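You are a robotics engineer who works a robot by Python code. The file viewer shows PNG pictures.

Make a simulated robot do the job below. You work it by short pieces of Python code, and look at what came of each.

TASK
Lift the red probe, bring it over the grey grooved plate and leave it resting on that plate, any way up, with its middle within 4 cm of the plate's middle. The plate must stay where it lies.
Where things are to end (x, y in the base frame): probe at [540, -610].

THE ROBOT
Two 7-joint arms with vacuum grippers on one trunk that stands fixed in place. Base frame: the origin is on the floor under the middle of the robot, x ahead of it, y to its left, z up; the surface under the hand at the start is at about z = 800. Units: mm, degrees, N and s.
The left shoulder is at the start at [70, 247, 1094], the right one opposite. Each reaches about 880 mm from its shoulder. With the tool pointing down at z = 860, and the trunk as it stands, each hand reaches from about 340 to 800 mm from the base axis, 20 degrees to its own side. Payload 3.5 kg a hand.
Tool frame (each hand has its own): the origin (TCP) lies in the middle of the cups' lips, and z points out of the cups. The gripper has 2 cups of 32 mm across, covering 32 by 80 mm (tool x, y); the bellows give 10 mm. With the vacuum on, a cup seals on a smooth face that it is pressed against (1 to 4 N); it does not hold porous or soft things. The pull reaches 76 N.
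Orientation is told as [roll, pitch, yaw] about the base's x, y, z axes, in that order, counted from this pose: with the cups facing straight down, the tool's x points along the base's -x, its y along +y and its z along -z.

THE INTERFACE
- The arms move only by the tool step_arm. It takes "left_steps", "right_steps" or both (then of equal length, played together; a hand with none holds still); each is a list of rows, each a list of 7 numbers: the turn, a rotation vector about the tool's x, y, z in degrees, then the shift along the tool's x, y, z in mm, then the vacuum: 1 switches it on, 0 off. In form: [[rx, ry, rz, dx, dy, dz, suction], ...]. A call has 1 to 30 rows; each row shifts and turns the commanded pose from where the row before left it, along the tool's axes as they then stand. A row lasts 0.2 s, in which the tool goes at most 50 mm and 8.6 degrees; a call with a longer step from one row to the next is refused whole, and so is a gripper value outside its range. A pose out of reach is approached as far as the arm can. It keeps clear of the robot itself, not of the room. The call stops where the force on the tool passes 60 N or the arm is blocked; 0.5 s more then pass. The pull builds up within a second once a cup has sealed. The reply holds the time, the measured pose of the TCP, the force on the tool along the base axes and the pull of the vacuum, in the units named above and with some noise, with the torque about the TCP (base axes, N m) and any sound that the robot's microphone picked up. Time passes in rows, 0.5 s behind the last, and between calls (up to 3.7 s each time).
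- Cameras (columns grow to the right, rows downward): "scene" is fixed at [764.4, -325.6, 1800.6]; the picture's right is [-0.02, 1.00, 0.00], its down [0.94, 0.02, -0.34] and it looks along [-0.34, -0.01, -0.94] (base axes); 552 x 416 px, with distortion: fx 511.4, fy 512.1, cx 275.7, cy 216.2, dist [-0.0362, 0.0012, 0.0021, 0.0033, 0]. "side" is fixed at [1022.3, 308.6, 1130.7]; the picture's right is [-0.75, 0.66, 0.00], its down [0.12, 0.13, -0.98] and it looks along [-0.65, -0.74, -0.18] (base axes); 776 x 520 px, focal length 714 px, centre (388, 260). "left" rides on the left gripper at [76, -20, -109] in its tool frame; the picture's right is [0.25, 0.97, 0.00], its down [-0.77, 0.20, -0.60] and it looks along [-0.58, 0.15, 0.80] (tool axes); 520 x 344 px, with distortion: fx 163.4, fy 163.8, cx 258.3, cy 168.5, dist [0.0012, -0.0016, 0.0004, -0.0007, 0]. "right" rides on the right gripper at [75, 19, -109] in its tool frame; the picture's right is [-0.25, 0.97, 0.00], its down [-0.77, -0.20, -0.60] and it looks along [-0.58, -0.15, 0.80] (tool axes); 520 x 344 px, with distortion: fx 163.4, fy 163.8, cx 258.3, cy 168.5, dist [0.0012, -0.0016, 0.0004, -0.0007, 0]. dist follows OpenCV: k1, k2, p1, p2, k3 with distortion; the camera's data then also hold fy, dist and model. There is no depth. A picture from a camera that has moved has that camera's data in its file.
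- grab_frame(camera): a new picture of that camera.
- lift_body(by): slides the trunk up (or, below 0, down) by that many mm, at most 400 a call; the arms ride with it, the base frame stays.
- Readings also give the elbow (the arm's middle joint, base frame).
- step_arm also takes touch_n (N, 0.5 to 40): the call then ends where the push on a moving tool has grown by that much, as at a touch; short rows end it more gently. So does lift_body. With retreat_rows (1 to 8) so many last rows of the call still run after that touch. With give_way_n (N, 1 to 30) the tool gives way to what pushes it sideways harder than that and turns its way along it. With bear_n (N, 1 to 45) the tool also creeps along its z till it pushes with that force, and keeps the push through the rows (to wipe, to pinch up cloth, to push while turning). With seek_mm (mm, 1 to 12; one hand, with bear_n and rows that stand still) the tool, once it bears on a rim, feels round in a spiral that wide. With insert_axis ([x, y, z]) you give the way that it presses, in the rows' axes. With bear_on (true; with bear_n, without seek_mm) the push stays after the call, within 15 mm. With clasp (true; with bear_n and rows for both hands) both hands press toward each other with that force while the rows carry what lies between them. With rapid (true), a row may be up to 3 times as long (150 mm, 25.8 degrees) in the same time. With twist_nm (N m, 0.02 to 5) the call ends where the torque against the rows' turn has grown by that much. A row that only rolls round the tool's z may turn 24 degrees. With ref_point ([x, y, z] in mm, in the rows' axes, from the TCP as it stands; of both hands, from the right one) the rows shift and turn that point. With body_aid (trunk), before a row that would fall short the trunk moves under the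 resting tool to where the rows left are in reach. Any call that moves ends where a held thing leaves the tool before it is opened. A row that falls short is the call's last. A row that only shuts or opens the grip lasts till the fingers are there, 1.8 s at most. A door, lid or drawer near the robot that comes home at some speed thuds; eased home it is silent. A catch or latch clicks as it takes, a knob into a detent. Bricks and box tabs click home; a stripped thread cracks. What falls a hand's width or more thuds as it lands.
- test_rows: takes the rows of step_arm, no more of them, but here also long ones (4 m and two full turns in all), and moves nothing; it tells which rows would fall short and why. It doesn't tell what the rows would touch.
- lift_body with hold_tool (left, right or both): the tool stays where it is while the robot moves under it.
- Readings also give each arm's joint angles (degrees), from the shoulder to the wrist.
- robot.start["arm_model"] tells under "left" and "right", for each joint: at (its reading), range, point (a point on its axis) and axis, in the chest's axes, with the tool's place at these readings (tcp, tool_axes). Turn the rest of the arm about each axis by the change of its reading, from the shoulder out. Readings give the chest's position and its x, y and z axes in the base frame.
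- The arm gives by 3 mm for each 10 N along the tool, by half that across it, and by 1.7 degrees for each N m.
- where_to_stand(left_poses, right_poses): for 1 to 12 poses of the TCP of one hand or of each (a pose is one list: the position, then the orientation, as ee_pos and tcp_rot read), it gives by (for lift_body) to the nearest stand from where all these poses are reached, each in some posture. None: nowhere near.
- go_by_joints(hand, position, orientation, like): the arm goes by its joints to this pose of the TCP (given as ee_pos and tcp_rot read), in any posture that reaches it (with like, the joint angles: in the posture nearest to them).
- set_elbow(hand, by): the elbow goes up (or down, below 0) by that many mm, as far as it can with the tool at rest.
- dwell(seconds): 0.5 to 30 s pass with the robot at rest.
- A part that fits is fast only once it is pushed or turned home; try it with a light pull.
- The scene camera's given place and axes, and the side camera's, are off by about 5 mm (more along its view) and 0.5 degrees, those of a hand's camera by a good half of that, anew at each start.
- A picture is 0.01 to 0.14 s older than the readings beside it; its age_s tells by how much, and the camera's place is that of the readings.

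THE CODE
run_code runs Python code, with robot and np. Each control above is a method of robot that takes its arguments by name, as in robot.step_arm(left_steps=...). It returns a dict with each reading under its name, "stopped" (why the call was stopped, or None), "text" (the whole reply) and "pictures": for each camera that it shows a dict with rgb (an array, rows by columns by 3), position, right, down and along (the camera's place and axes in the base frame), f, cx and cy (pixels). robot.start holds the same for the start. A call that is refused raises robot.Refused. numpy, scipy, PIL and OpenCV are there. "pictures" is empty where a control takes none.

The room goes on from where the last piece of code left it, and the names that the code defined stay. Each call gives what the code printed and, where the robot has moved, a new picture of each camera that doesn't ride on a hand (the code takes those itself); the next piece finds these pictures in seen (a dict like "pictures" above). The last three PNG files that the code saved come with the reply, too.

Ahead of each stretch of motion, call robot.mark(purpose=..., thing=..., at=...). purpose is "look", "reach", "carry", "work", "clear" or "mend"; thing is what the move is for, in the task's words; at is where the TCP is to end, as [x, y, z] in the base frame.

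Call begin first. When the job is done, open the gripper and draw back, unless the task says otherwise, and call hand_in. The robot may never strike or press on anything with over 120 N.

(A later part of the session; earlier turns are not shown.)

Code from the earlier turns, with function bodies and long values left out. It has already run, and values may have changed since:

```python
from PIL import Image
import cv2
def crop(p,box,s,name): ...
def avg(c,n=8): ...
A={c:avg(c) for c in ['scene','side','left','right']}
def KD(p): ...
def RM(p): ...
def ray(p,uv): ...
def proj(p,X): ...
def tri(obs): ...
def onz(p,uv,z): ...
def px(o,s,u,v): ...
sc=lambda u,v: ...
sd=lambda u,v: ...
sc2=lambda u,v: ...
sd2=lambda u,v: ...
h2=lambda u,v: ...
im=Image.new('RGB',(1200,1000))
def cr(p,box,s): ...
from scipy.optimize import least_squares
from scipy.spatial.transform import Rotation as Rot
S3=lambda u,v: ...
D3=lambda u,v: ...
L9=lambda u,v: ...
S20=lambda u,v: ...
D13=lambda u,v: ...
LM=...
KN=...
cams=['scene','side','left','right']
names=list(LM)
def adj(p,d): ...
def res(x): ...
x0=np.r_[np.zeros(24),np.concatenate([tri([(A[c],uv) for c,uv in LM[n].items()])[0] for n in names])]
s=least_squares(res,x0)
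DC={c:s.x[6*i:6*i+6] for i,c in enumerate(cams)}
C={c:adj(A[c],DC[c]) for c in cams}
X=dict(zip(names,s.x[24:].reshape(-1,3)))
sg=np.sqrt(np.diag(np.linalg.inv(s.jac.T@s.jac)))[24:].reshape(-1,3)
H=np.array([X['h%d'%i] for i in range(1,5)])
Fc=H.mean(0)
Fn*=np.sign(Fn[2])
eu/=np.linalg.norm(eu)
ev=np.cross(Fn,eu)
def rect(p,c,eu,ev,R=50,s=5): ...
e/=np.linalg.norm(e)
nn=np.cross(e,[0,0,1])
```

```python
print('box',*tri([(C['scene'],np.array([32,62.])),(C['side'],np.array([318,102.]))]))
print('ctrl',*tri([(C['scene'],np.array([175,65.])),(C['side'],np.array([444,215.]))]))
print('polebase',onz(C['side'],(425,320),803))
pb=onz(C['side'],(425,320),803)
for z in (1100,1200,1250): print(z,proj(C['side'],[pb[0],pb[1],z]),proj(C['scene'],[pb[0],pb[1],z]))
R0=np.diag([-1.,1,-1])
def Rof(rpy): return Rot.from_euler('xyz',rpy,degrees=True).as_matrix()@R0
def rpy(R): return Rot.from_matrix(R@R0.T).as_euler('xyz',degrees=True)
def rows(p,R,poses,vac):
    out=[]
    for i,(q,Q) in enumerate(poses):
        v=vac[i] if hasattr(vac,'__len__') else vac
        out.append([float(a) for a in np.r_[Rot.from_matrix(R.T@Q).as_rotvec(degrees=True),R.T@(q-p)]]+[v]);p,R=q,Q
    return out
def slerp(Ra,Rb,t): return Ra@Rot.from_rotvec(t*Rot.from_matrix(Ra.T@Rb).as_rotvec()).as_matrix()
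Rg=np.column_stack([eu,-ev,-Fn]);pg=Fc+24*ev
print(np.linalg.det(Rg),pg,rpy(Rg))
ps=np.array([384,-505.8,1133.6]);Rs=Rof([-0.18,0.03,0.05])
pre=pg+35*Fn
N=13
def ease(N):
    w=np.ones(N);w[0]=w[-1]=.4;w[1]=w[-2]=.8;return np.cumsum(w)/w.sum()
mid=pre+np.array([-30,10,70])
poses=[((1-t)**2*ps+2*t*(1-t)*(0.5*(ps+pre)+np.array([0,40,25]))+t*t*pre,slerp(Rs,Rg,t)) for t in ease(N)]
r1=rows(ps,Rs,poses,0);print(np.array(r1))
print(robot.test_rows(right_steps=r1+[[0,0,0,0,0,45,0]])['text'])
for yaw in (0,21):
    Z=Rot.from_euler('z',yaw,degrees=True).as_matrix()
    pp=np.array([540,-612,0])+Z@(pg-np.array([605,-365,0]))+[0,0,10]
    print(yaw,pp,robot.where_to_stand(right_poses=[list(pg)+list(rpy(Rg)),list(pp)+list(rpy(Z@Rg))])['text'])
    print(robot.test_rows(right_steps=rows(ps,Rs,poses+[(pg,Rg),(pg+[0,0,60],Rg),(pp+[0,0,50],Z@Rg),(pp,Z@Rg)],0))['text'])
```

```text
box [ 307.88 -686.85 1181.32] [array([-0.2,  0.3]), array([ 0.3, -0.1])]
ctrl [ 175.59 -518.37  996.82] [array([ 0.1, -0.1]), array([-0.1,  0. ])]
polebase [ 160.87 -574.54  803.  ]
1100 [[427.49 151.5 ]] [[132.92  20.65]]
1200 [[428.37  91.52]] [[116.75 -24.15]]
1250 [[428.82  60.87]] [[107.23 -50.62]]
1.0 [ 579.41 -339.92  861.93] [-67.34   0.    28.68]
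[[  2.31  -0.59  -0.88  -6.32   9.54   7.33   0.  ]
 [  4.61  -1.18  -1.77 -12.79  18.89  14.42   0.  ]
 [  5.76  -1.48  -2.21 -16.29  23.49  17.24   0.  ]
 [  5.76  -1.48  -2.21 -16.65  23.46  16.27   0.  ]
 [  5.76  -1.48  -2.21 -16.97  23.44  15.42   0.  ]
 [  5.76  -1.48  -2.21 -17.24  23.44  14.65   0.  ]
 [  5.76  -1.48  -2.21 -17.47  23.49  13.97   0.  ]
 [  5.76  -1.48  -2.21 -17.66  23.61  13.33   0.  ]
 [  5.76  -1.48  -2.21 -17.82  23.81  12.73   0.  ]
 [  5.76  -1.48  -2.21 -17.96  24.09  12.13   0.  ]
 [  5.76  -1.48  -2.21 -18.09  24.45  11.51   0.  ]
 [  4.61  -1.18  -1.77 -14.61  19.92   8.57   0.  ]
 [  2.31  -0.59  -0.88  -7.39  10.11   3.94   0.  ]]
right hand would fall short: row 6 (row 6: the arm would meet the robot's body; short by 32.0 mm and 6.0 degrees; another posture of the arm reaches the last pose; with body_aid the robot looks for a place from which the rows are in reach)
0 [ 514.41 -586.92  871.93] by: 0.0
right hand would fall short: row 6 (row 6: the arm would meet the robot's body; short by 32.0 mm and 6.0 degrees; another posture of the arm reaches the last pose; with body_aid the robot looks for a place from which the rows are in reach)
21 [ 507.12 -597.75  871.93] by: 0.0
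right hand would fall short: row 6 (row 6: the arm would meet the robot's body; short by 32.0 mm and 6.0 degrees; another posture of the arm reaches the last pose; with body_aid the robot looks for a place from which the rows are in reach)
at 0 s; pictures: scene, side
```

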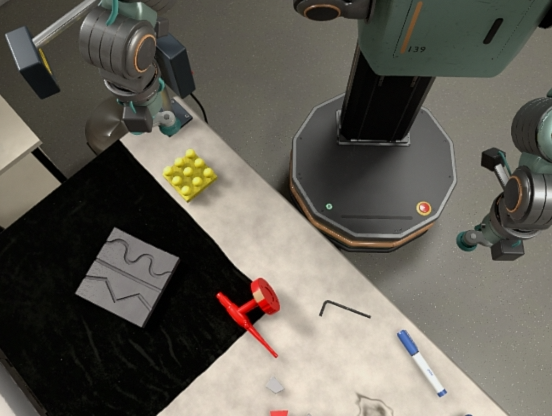

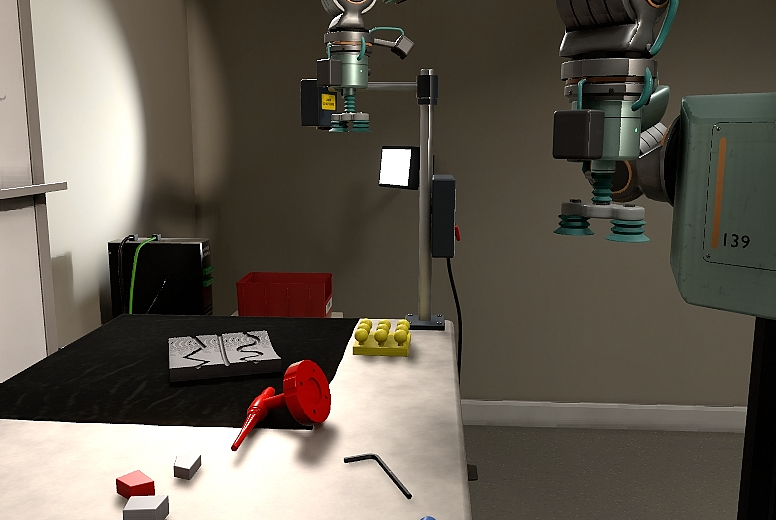

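```python
AM=robot.start['arm_model'];chest=np.array([0,-0.7,1094.2])
def fk(q,h='right'):
    m=AM[h];R=np.eye(3);t=np.zeros(3);pts=[]
    for i in range(7):
        a=np.array(m['axis'][i]);a=a/np.linalg.norm(a);p=np.array(m['point'][i]);pts.append(R@p+t+chest)
        Ri=Rot.from_rotvec(a*np.radians(q[i]-m['at'][i])).as_matrix()
        t=R@(p-Ri@p)+t;R=R@Ri
    return R@np.array(m['tcp'])+t+chest,R@np.array(m['tool_axes']).T,np.array(pts)
lo,hi=np.array(AM['right']['range']).T
def ik(p,R,q0,w=0.02):
    def f(q):
        a,B,_=fk(q);return np.r_[a-p,5*Rot.from_matrix(B.T@R).as_rotvec(degrees=True),w*(q-q0)]
    s=least_squares(f,np.clip(q0,lo+.1,hi-.1),bounds=(lo,hi));return s.x,np.linalg.norm(s.fun[:6])
q=np.array(AM['right']['at'])
for p,R in poses:
    q,e=ik(p,R,q);print(q.round(0),round(e,1),fk(q)[2][3].round(0),fk(q)[2][5].round(0))
rng=np.random.default_rng(0);sol=[]
for i in range(40):
    q,e=ik(pg,Rg,rng.uniform(lo,hi))
    if e<1: sol.append(q)
for q in sorted(sol,key=lambda q:q[2]): print(q.round(0),fk(q)[2][3].round(0))
```

```text
[161.  -4. -56. 107. -34. -59. -24.] 0.0 [ 202. -247. 1428.] [ 388. -488. 1316.]
[159.  -9. -55. 111. -32. -52. -25.] 0.0 [ 213. -214. 1421.] [ 397. -454. 1300.]
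[157. -15. -52. 116. -30. -44. -26.] 0.0 [ 226. -176. 1409.] [ 406. -414. 1277.]
[154. -21. -49. 119. -28. -36. -25.] 0.0 [ 237. -140. 1393.] [ 416. -376. 1251.]
[155. -23. -39. 122. -18. -30. -24.] 0.0 [ 233. -126. 1390.] [ 424. -339. 1222.]
[156. -23. -28. 124.  -6. -23. -23.] 0.0 [ 233. -121. 1388.] [ 432. -305. 1191.]
[154. -23. -19. 125.   5. -17. -20.] 0.0 [ 244. -117. 1379.] [ 440. -274. 1157.]
[150. -23. -11. 124.  16. -13. -17.] 0.0 [ 263. -113. 1365.] [ 448. -245. 1121.]
[144. -23.  -4. 122.  27.  -9. -14.] 0.0 [ 288. -110. 1344.] [ 455. -219. 1083.]
[137. -23.   1. 119.  38.  -5. -11.] 0.0 [ 315. -107. 1315.] [ 463. -197. 1043.]
[129. -23.   5. 115.  49.  -3. -10.] 0.0 [ 343. -105. 1279.] [ 470. -177. 1001.]
[122. -23.   6. 110.  58.  -1. -10.] 0.0 [ 363. -105. 1244.] [ 477. -164.  966.]
[119. -23.   7. 107.  62.   0. -10.] 0.0 [ 372. -104. 1225.] [ 480. -158.  949.]
[116. -23.  -0. 104.  56.   2. -11.] [ 380. -108. 1209.]
[116. -23.  -0. 104.  56.   2. -11.] [ 380. -108. 1209.]
[116. -23.  -0. 104.  56.   2. -11.] [ 380. -108. 1209.]
[116. -20.   3. 104.  60.   3. -12.] [ 385. -121. 1211.]
[111.  -2.  24. 100.  84.  15. -20.] [ 413. -222. 1197.]
at 0 s; pictures: none, as the robot has not moved
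```

```python
def path(off,pw,end=pre,Re=Rg,N=15):
    return [((1-t)**2*ps+2*t*(1-t)*(0.5*(ps+end)+np.array(off))+t*t*end,slerp(Rs,Re,t**pw)) for t in ease(N)]
for off in ([0,0,0],[50,-30,0],[60,0,0],[80,-40,20]):
    for pw in (1,1.5):
        r1=rows(ps,Rs,path(off,pw),0)
        print(off,pw,robot.test_rows(right_steps=r1+[[0,0,0,0,0,45,0]])['text'])
```

```text
[0, 0, 0] 1 right hand would fall short: row 9 (row 9: the arm would meet the robot's body; short by 27.0 mm and 5.0 degrees; another posture of the arm reaches the last pose; with body_aid the robot looks for a place from which the rows are in reach)
[0, 0, 0] 1.5 right hand would fall short: row 11 (row 11: the arm would meet the robot's body; short by 18.0 mm and 5.0 degrees; another posture of the arm reaches the last pose; with body_aid the robot looks for a place from which the rows are in reach)
[50, -30, 0] 1 every row is in reach
[50, -30, 0] 1.5 right hand would fall short: row 12 (row 12: the arm would meet the robot's body; short by 26.0 mm and 7.0 degrees; another posture of the arm reaches the last pose; with body_aid the robot looks for a place from which the rows are in reach)
[60, 0, 0] 1 every row is in reach
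[60, 0, 0] 1.5 right hand would fall short: row 13 (row 13: the arm would meet the robot's body; short by 25.0 mm and 8.0 degrees; another posture of the arm reaches the last pose; with body_aid the robot looks for a place from which the rows are in reach)
[80, -40, 20] 1 every row is in reach
[80, -40, 20] 1.5 right hand would fall short: row 11 (row 11: the arm would meet the robot's body; short by 18.0 mm and 4.0 degrees; another posture of the arm reaches the last pose; with body_aid the robot looks for a place from which the rows are in reach)
at 0 s; pictures: scene, side
```

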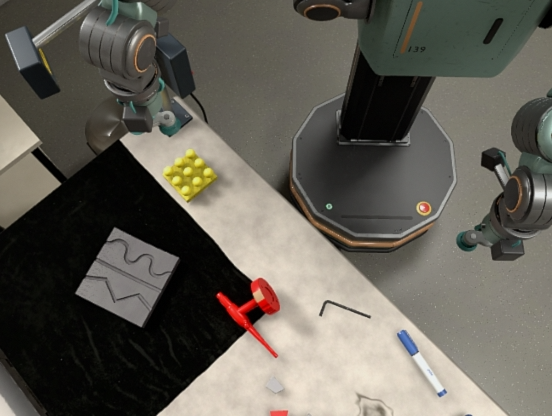

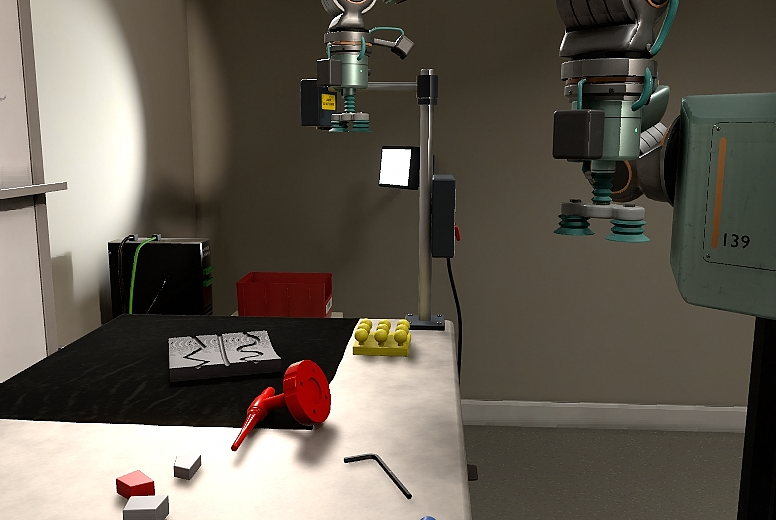

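```python
tail=np.array([571.2,-432.4,811.4]);tip=X['tip']
def cyl(a,b,r0,r1,n=6):
    d=(b-a)/np.linalg.norm(b-a);u=np.cross(d,[0,0,1]);u/=np.linalg.norm(u);v=np.cross(d,u)
    return np.array([a+(b-a)*t+(r0+(r1-r0)*t)*(np.cos(k)*u+np.sin(k)*v) for t in np.linspace(0,1,n) for k in np.radians(np.arange(0,360,15))])
pen=lambda t:tail+(tip-tail)*t
prof=[(0,6),(.08,7),(.2,8.5),(.26,10.5),(.36,11.5),(.46,10),(.52,8),(.6,6),(1,3.5)]
FL=cyl(Fc,Fc-19*Fn,36.3,36.3,3);ST=cyl(Fc-19*Fn,Fc-72*Fn,8.5,8.5)
PN=np.vstack([cyl(pen(a),pen(b),r,s,4) for (a,r),(b,s) in zip(prof,prof[1:])])
PR=np.vstack([FL,ST,PN]);print(FL[:,2].min(),PN[:,2].min(),(PR.max(0)+PR.min(0))/2)
def overlay(p,pts,box,s,name,col=(0,255,255)):
    im=np.array(cr(p,box,s))
    for u,v in proj(p,pts): cv2.circle(im,(int((u+.5-box[0])*s),int((v+.5-box[1])*s)),1,col,-1)
    Image.fromarray(im).save(name)
overlay(C['scene'],PR,(200,260,300,370),8,'a.png');overlay(C['side'],PR,(215,345,345,465),7,'b.png')
lip=np.array([[16*np.cos(k),y+16*np.sin(k),0] for y in (-24,24) for k in np.radians(np.arange(0,360,15))])
for off in ([60,0,0],[70,-10,0],[80,0,10]):
    po=path(off,1,end=pg+30*Fn)
    print(off,[round(np.linalg.norm((p+lip@R.T)[:,None]-PR[None],axis=2).min()) for p,R in po])
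    for yaw in (0,21):
        Z=Rot.from_euler('z',yaw,degrees=True).as_matrix()
        pp=np.array([540,-612,0])+Z@(pg-np.array([605,-365,0]))+[0,0,10]
        print(robot.test_rows(right_steps=rows(ps,Rs,po+[(pg,Rg),(pg+[0,0,50],Rg),(pp+[0,0,50],Z@Rg),(pp,Z@Rg),(pp+Z@Fn*50,Z@Rg)],0))['text'])
```

```text
798.9689267706829 798.916915564959 [ 616.19 -373.61  836.1 ]
[60, 0, 0] [323, 297, 265, 234, 203, 174, 145, 117, 91, 67, 46, 33, 29, 29, 30]
every row is in reach
every row is in reach
[70, -10, 0] [323, 297, 264, 233, 203, 173, 144, 116, 90, 65, 43, 30, 27, 29, 30]
every row is in reach
every row is in reach
[80, 0, 10] [323, 296, 264, 233, 203, 174, 145, 118, 92, 67, 45, 32, 28, 29, 30]
every row is in reach
every row is in reach
at 0 s; pictures: scene, side, a.png, b.png
```

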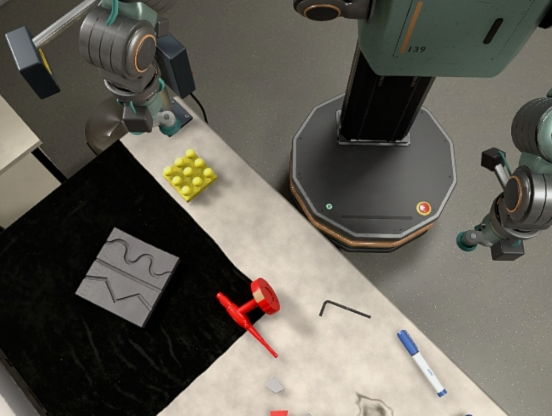

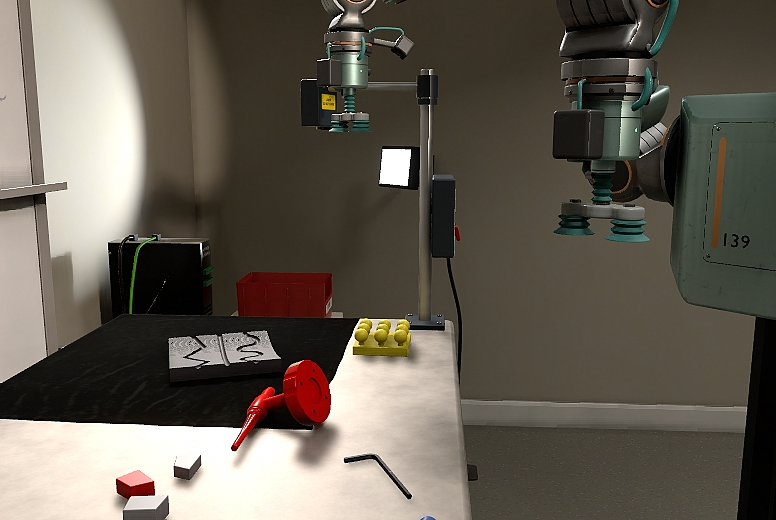

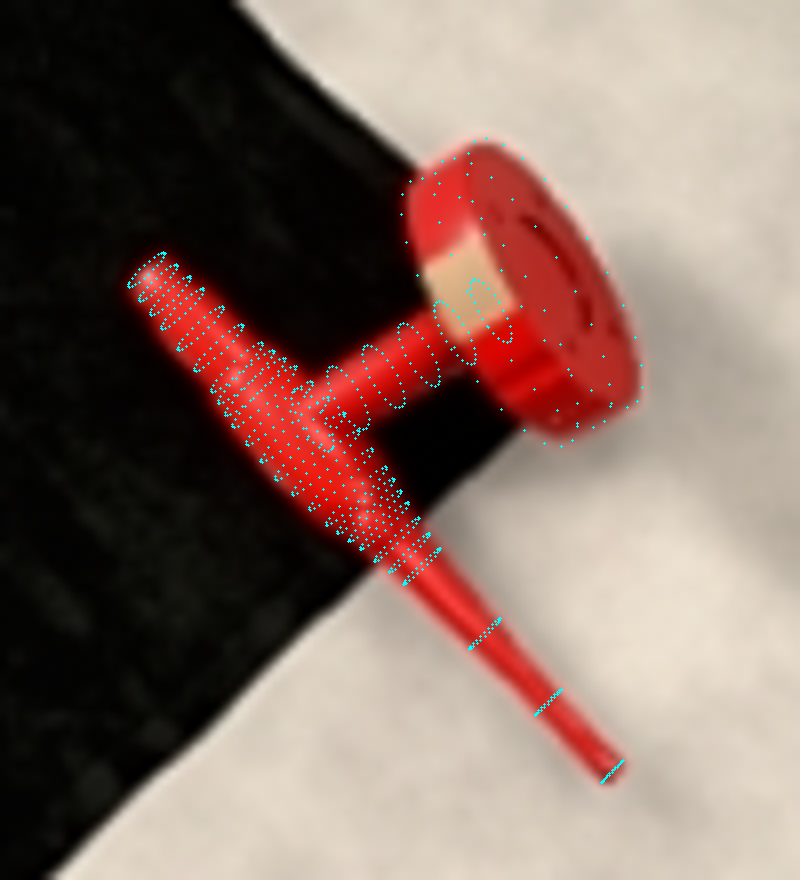

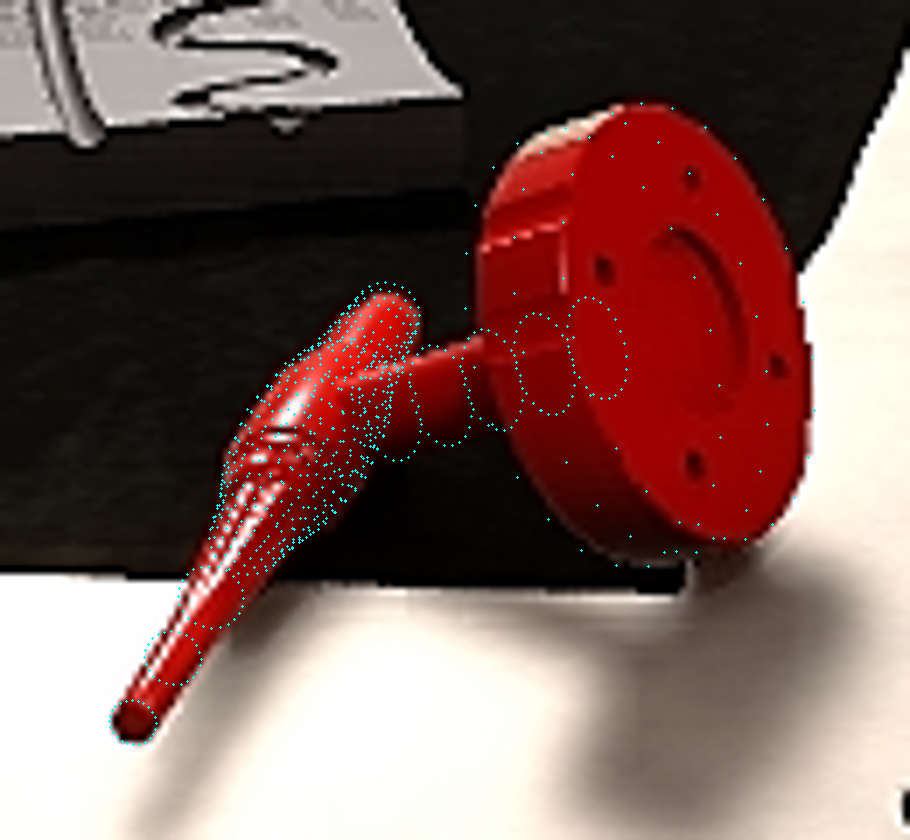

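```python
po=path([70,0,5],1,end=pg+28*Fn)
r1=rows(ps,Rs,po,0)
t=robot.test_rows(right_steps=r1+[[0,0,0,0,0,40,0]])['text'];print(t)
if t.startswith('every'):
    robot.mark(purpose='reach',thing='red probe',at=[float(a) for a in pg])
    r=robot.step_arm(right_steps=r1);print(r['text'])
    cp,cR=po[-1];print(cp,rpy(cR))
    B={c:avg(c,6) for c in cams}
    crop(B['right'],(130,60,400,260),4,'a.png')
    crop(B['side'],(215,280,465,465),4,'b.png')
```

```text
every row is in reach
time_s: 4.0
left_ee_pos: [528.6, -1.8, 1050.4]
left_tcp_rot: [0.1, 0.0, 0.1]
left_contact_force: [0.2, -0.5, 0.8]
left_torque: [0.03, -0.05, -0.01]
left_pull: 0.1
left_joint angles: [141.6, -5.6, 47.3, 83.5, 46.3, -56.0, 1.5]
left_elbow: [304.3, 189.7, 1357.0]
right_ee_pos: [567.0, -317.9, 871.9]
right_tcp_rot: [-67.2, 0.3, 28.7]
right_contact_force: [-0.5, 0.1, 0.5]
right_torque: [-0.01, -0.02, 0.0]
right_pull: 0.1
right_joint angles: [117.4, -17.2, 11.3, 105.6, 68.3, 3.9, -13.3]
right_elbow: [387.4, -134.2, 1223.5]
right joints allow a turn about the tool's z of: [190.0, -40.0]
trunk travel left (down, up): [-590.0, 250.0]
chest position: [0.4, -0.4, 1094.0]
chest axes: [[1.0, 0.0, -0.0002], [0.0, 1.0, 0.0], [0.0002, 0.0, 1.0]]
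[ 567.01 -317.25  872.72] [-67.34   0.    28.68]
at 4 s; pictures: scene, side, a.png, b.png
```

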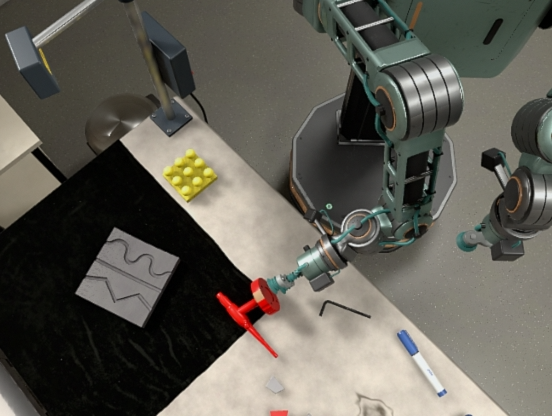

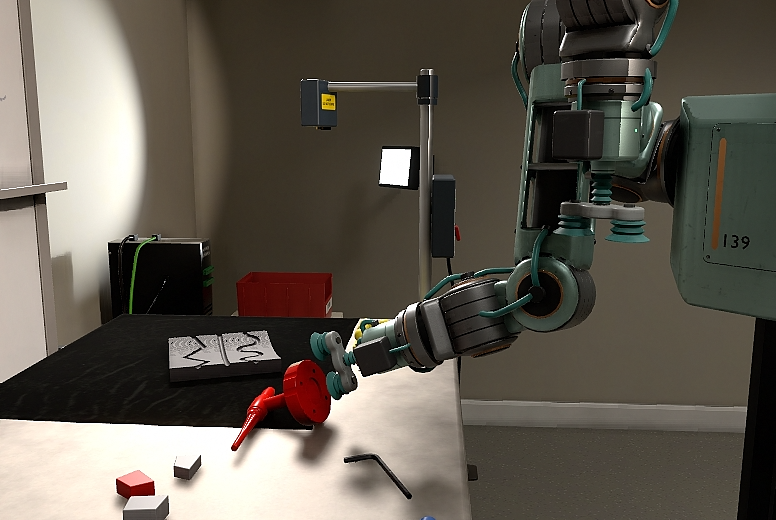

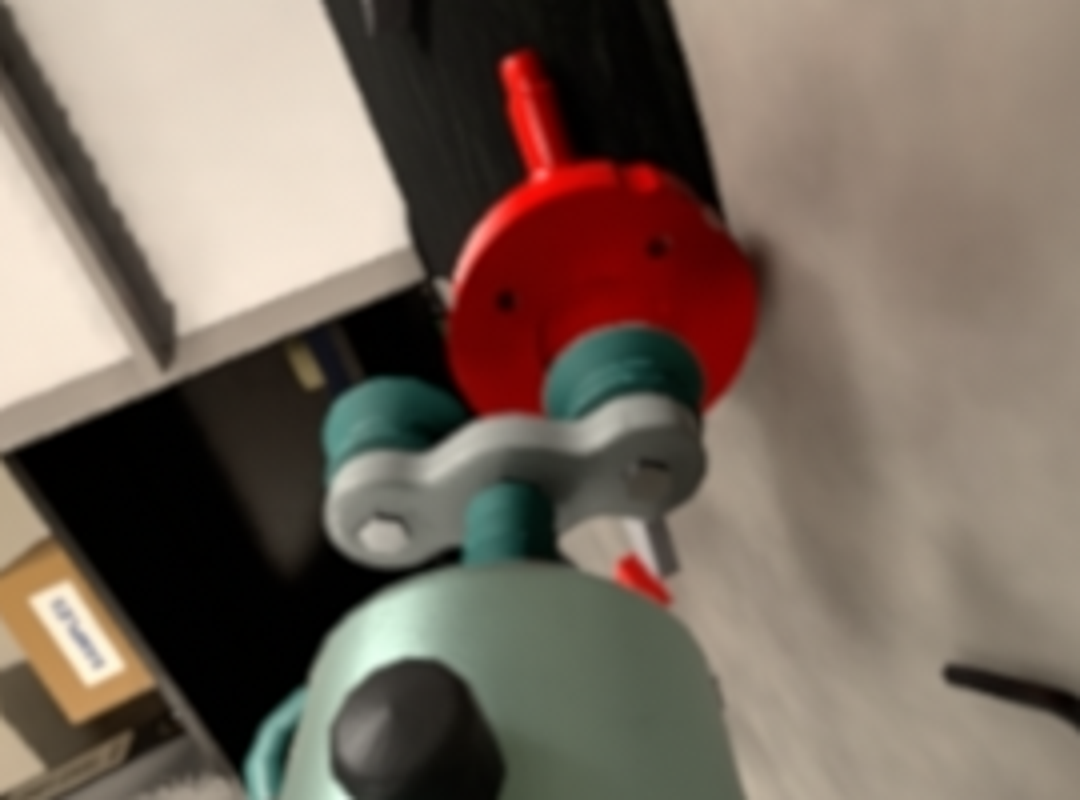

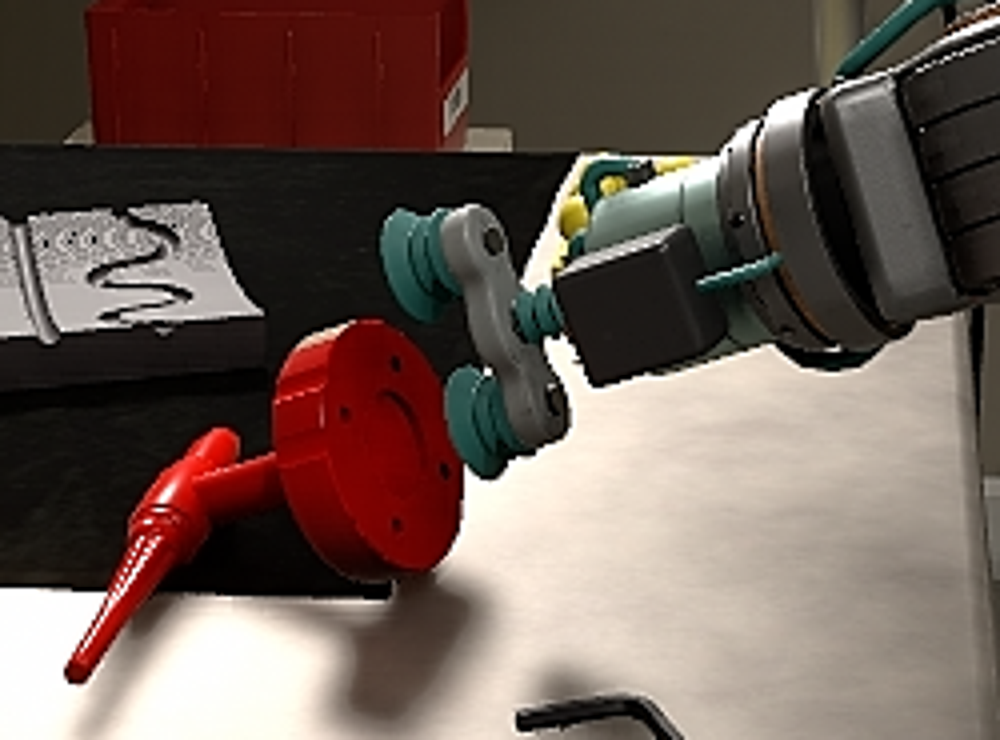

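```python
mp,mR=np.array(r['right_ee_pos']),Rof(r['right_tcp_rot'])
CB={c:adj(B[c],DC[c]) for c in cams}
LP=mp+lip@mR.T
overlay(CB['side'],np.vstack([LP,H]),(280,320,370,430),9,'a.png',(255,255,0))
overlay(CB['right'],np.vstack([LP,H,FL[:24]]),(200,90,330,210),8,'b.png',(255,255,0))
overlay(CB['scene'],np.vstack([LP,H]),(245,260,315,320),14,'c.png',(255,255,0))
```

```text
at 4 s; pictures: a.png, b.png, c.png
```

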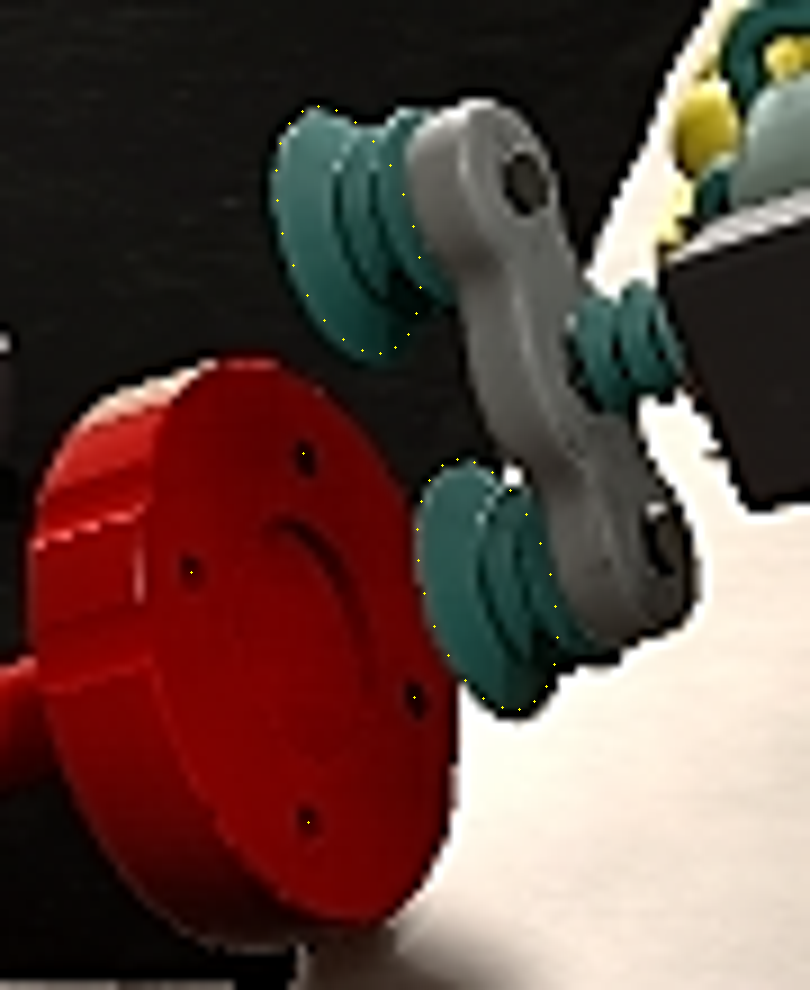

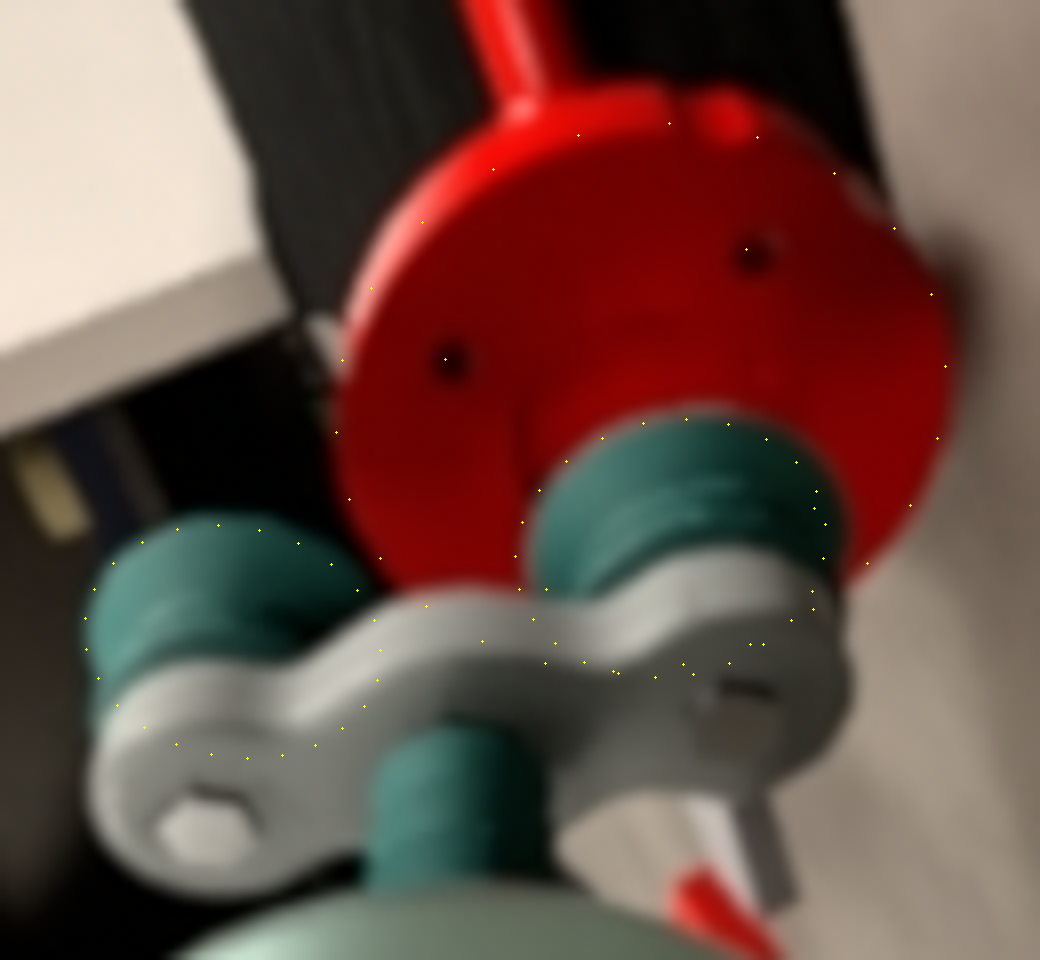

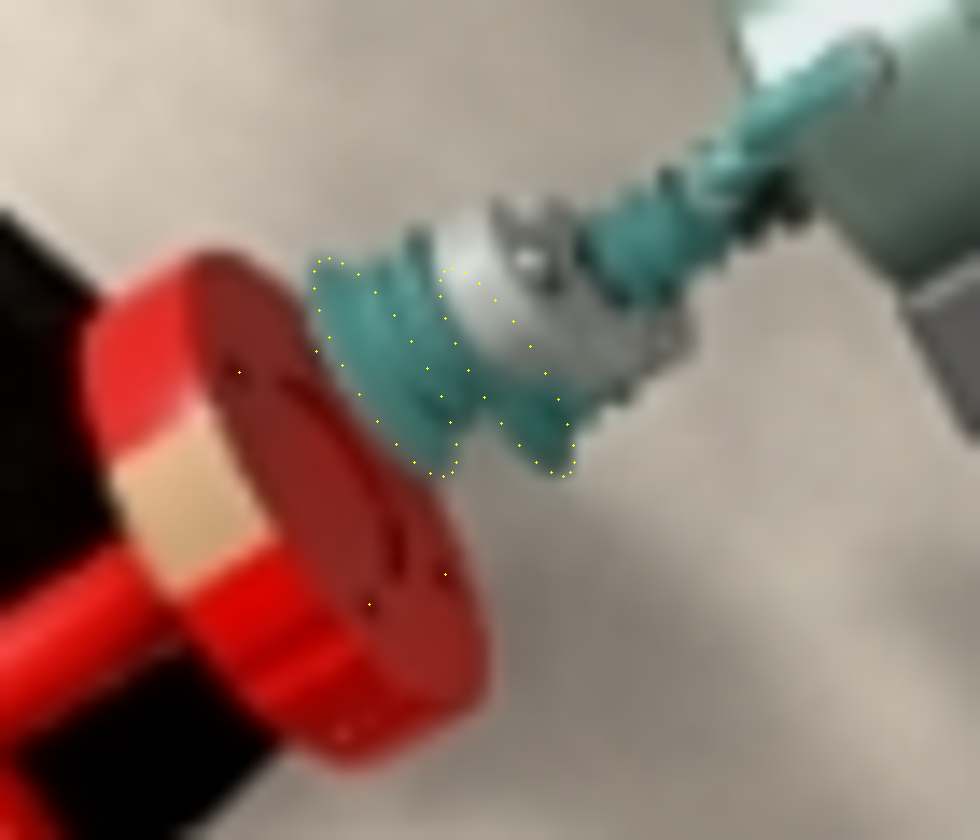

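```python
def advance(p,R,rs):
    for w in rs:
        p=p+R@np.array(w[3:6]);R=R@Rot.from_rotvec(w[:3],degrees=True).as_matrix()
    return p,R
robot.mark(purpose='reach',thing='red probe',at=[float(a) for a in pg-4*Fn])
r2=[[0,0,0,0,-0.15,4.9,0]]*4+[[0,0,0,0,0,d,1] for d in (4,3,2,1.5,1.5)]+[[0,0,0,0,0,0,1]]*2
r=robot.step_arm(right_steps=r2,touch_n=4);print(r['text'])
cp,cR=advance(cp,cR,r2);print(cp)
B={c:avg(c,4) for c in ['scene','side','right']}
CB={c:adj(B[c],DC[c]) for c in B}
overlay(CB['side'],np.vstack([H,tip,tail]),(215,320,385,465),6,'a.png',(255,255,0))
overlay(CB['scene'],np.vstack([H,tip,tail]),(200,255,320,370),8,'b.png',(255,255,0))
```

```text
time_s: 6.6
left_ee_pos: [529.8, -0.7, 1050.0]
left_tcp_rot: [0.1, 0.0, 0.1]
left_contact_force: [0.3, -0.2, 0.1]
left_mean force: [0.16, -0.36, 0.61]
left_torque: [0.01, 0.01, 0.0]
left_pull: 0.0
left_joint angles: [141.6, -5.6, 47.3, 83.6, 46.3, -56.0, 1.5]
left_elbow: [306.4, 186.8, 1358.8]
right_ee_pos: [580.6, -341.6, 863.2]
right_tcp_rot: [-66.1, -0.4, 28.8]
right_contact_force: [-0.2, -0.4, 2.0]
right_mean force: [0.48, 0.92, 5.24]
right_torque: [0.36, 0.18, 0.04]
right_pull: 37.3
right_joint angles: [115.5, -11.6, 11.5, 103.0, 68.9, 8.2, -16.7]
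right_elbow: [401.3, -167.5, 1214.4]
right joints allow a turn about the tool's z of: [190.0, -90.0]
trunk travel left (down, up): [-590.0, 250.0]
chest position: [-0.0, 0.1, 1094.2]
chest axes: [[1.0, 0.0, 0.0002], [0.0, 1.0, -0.0005], [-0.0002, 0.0005, 1.0]]
stopped in row 11 (right hand): the force on the tool changed by as much as was asked; the commanded pose now lies on the row's line, as far along as the tool got
[ 581.11 -343.03  861.1 ]
at 7 s; pictures: scene, side, a.png, b.png
```

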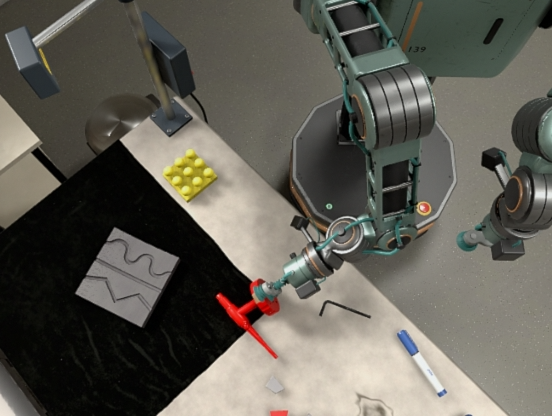

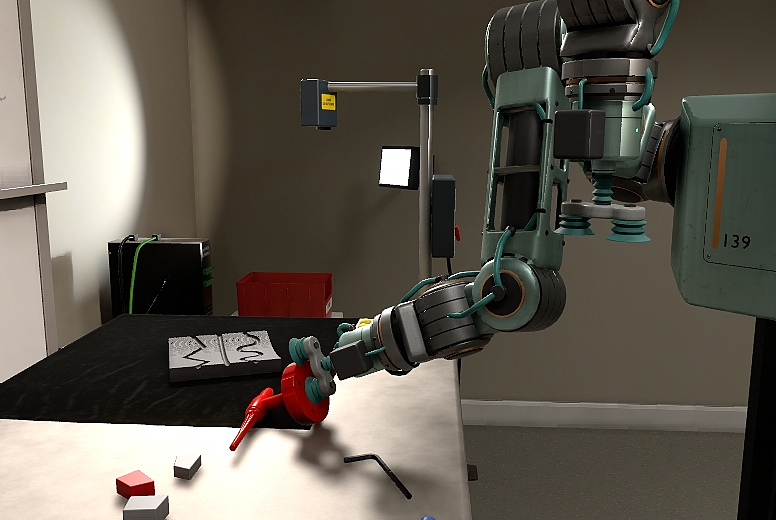

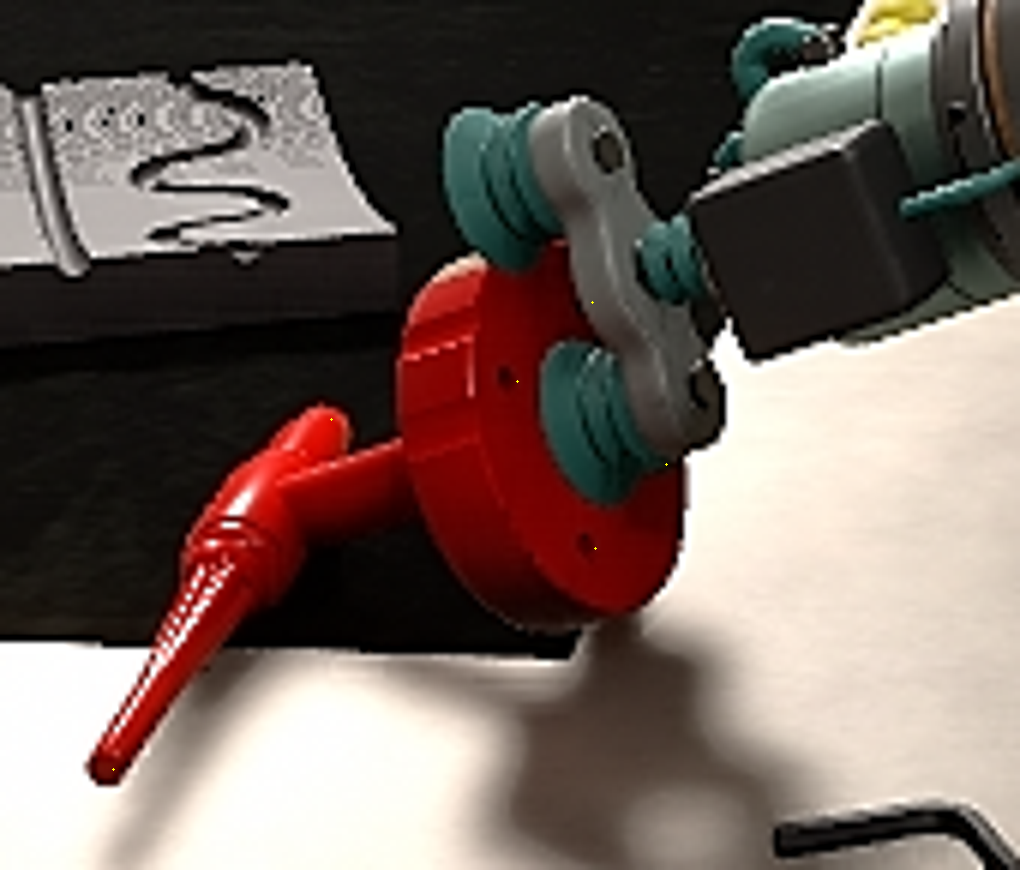

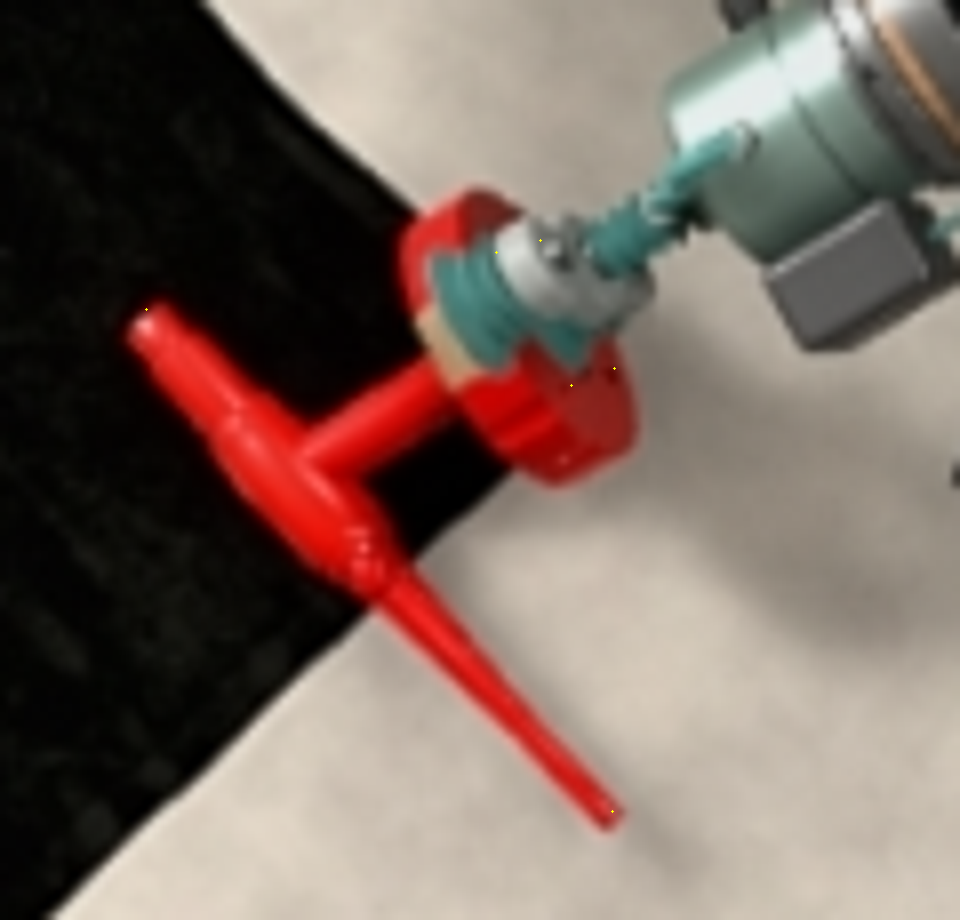

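```python
PC=np.mean([X['p%d'%i] for i in range(1,5)],0)
es=(X['p2']+X['p3']-X['p1']-X['p4']);es[2]=0;es/=np.linalg.norm(es);et=np.cross(es,[0,0,1])
def gap(Q):
    s_=(Q-PC)@es;t_=(Q-PC)@et
    z=np.where((abs(s_)<76)&(abs(t_)<76),807.7+10*(s_/76)**2,799.5);return Q[:,2]-z
toT=lambda Q:(Q-pg)@Rg
mid=np.array([605,-360,825.]);com=np.array([589.8,-354.2,828]);bbc=np.array([620,-357.7,821.3])
Z=Rot.from_euler('z',21,degrees=True).as_matrix()
for tilt in (0,-2,-3.5,2,3.5):
    Rp=Rot.from_rotvec(es*np.radians(tilt)).as_matrix()@Z@Rg
    pp=np.array([540,-612,835.])-Rp@toT(mid)
    W=lambda Q:pp+toT(Q)@Rp.T
    g=gap(W(PN));k=len(PN)//8
    print(tilt,pp,'flange',gap(W(FL)).min().round(1),'pen',[g[i*k:(i+1)*k].min().round(1) for i in range(8)],W(com),W(bbc),(W(PR).max(0)+W(PR).min(0))/2)
Rp=Rot.from_rotvec(es*np.radians(-3.5)).as_matrix()@Z@Rg
pp=np.array([540,-612,835.])-Rp@toT(mid);pp[2]-=gap(pp+toT(PR)@Rp.T).min()
def bez(Pts,N):
    tt=np.linspace(0,1,400)[:,None];a,b,c,d=Pts
    Q=(1-tt)**3*a+3*(1-tt)**2*tt*b+3*(1-tt)*tt**2*c+tt**3*d
    L=np.r_[0,np.cumsum(np.linalg.norm(np.diff(Q,axis=0),axis=1))];L/=L[-1]
    w=np.minimum(1,np.minimum(np.arange(1,N+1),np.arange(N,0,-1))/4.);u=np.cumsum(w)/w.sum()
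    return u,np.column_stack([np.interp(u,L,Q[:,i]) for i in range(3)])
hov=pp+[0,0,30]
u,Q=bez([cp,cp+[0,0,120],hov+[0,0,80],hov],20)
sm=lambda x:np.clip(x,0,1)**2*(3-2*np.clip(x,0,1))
po=[(q,slerp(cR,Rp,sm((a-.1)/.85))) for a,q in zip(u,Q)]
print([round(gap(p+toT(PR)@R.T).min()) for p,R in po])
r3=rows(cp,cR,po,1)
print(robot.test_rows(right_steps=rows(cp,cR,po+[(pp-[0,0,5],Rp)],1))['text'])
q=np.array(r['right_joint angles'])
for p,R in po[::3]+[(pp,Rp)]:
    q,e=ik(p,R,q);print(q.round(0),fk(q)[2][3].round(0),fk(q)[2][5].round(0),'cam',(p+R@[75,19,-109]).round(0))
```

```text
0 [ 508.91 -602.42  871.93] flange 1.3 pen [np.float64(-1.6), np.float64(0.2), np.float64(0.8), np.float64(0.8), np.float64(0.9), np.float64(2.4), np.float64(4.0), np.float64(-1.2)] [ 523.73 -612.03  838.  ] [ 553.18 -604.48  831.3 ] [ 540.32 -617.14  846.1 ]
-2 [ 507.75 -601.91  870.78] flange -0.0 pen [np.float64(-0.7), np.float64(1.1), np.float64(1.8), np.float64(1.8), np.float64(1.8), np.float64(3.4), np.float64(5.0), np.float64(-0.3)] [ 523.64 -611.99  837.48] [ 553.29 -604.53  831.62] [ 540.6  -617.34  844.98]
-3.5 [ 506.91 -601.53  869.89] flange -1.0 pen [np.float64(0.1), np.float64(1.9), np.float64(2.6), np.float64(2.6), np.float64(2.6), np.float64(4.1), np.float64(5.7), np.float64(0.5)] [ 523.59 -611.97  837.09] [ 553.37 -604.56  831.86] [ 540.74 -617.49  844.11]
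2 [ 510.11 -602.95  873.04] flange 2.6 pen [np.float64(-2.6), np.float64(-0.8), np.float64(-0.1), np.float64(-0.1), np.float64(-0.1), np.float64(1.5), np.float64(3.1), np.float64(-2.2)] [ 523.83 -612.08  838.52] [ 553.06 -604.42  830.99] [ 540.03 -616.92  846.1 ]
3.5 [ 511.02 -603.36  873.84] flange 3.6 pen [np.float64(-3.3), np.float64(-1.5), np.float64(-0.8), np.float64(-0.8), np.float64(-0.8), np.float64(0.8), np.float64(2.4), np.float64(-2.9)] [ 523.92 -612.12  838.9 ] [ 552.96 -604.38  830.76] [ 539.83 -616.75  846.09]
[4, 13, 28, 45, 59, 70, 78, 85, 89, 82, 82, 80, 75, 73, 72, 67, 56, 45, 35, 30]
every row is in reach
[115. -12.  11. 103.  70.   8. -17.] [ 398. -166. 1215.] [ 497. -189.  939.] cam [ 463. -285.  891.]
[122. -10.  11. 108.  69.   9. -19.] [ 384. -180. 1254.] [ 492. -205.  980.] cam [ 459. -301.  932.]
[128.  -4.   8. 116.  65.  17. -22.] [ 368. -216. 1291.] [ 469. -257. 1012.] cam [ 442. -355.  964.]
[132.   3.   1. 122.  59.  32. -28.] [ 355. -266. 1312.] [ 437. -323. 1024.] cam [ 421. -423.  976.]
[136.  12.  -9. 124.  46.  48. -42.] [ 334. -329. 1322.] [ 405. -393. 1021.] cam [ 400. -495.  974.]
[136.  17. -25. 123.  16.  57. -66.] [ 325. -364. 1317.] [ 379. -458. 1002.] cam [ 383. -560.  956.]
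[129.  19. -31. 119.   3.  61. -72.] [ 345. -377. 1285.] [ 370. -486.  969.] cam [ 375. -588.  923.]
[125.  22. -26. 117.   8.  64. -70.] [ 353. -396. 1256.] [ 369. -486.  934.] cam [ 375. -588.  888.]
at 7 s; pictures: scene, side
```

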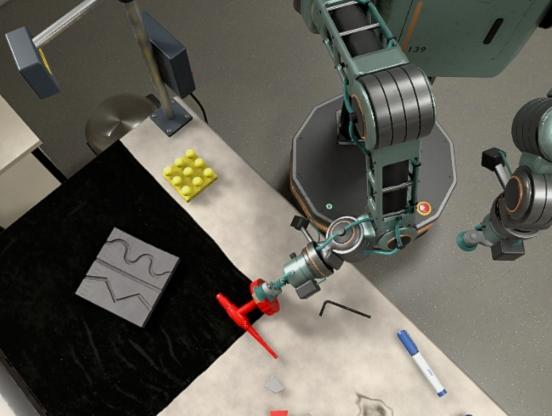

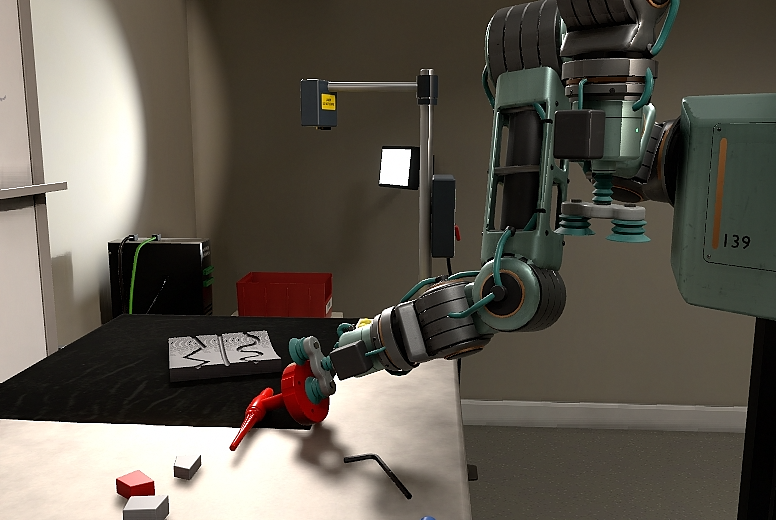

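```python
robot.mark(purpose='carry',thing='red probe',at=[float(a) for a in pp])
r=robot.step_arm(right_steps=r3);print(r['text'])
cp,cR=po[-1];print(cp,rpy(cR))
mp,mR=np.array(r['right_ee_pos']),Rof(r['right_tcp_rot'])
B={c:avg(c,4) for c in ['scene','side','right']}
CB={c:adj(B[c],DC[c]) for c in B}
Wm=lambda Q:mp+toT(Q)@mR.T
PL=np.array([X['p%d'%i] for i in range(1,5)])
pts=np.vstack([Wm(np.vstack([H,tip,tail,FL[:24]])),PL])
overlay(CB['side'],pts,(150,260,320,400),6,'a.png',(255,255,0))
overlay(CB['scene'],pts,(60,205,200,345),7,'b.png',(255,255,0))
overlay(CB['right'],pts,(170,40,430,280),4,'c.png',(255,255,0))
```

```text
time_s: 10.9
left_ee_pos: [529.8, -1.9, 1050.5]
left_tcp_rot: [0.1, 0.0, 0.1]
left_contact_force: [0.4, -0.3, 0.3]
left_torque: [-0.04, 0.0, -0.02]
left_pull: 0.2
left_joint angles: [141.7, -5.6, 47.3, 83.5, 46.3, -56.1, 1.5]
left_elbow: [306.6, 190.6, 1356.4]
right_ee_pos: [504.6, -601.5, 899.2]
right_tcp_rot: [-70.3, -1.2, 49.6]
right_contact_force: [0.1, -0.5, 0.3]
right_torque: [0.38, 0.41, 0.03]
right_pull: 37.2
right_joint angles: [133.7, 27.3, -26.5, 119.1, 3.6, 61.3, -82.5]
right_elbow: [313.1, -423.4, 1287.5]
right joints allow a turn about the tool's z of: [320.0, -270.0]
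trunk travel left (down, up): [-590.0, 250.0]
chest position: [-0.4, -0.6, 1092.8]
chest axes: [[1.0, 0.0, -0.0003], [0.0, 1.0, 0.0], [0.0003, 0.0, 1.0]]
[ 506.91 -601.53  900.88] [-70.7   -0.98  49.71]
at 11 s; pictures: scene, side, a.png, b.png, c.png
```

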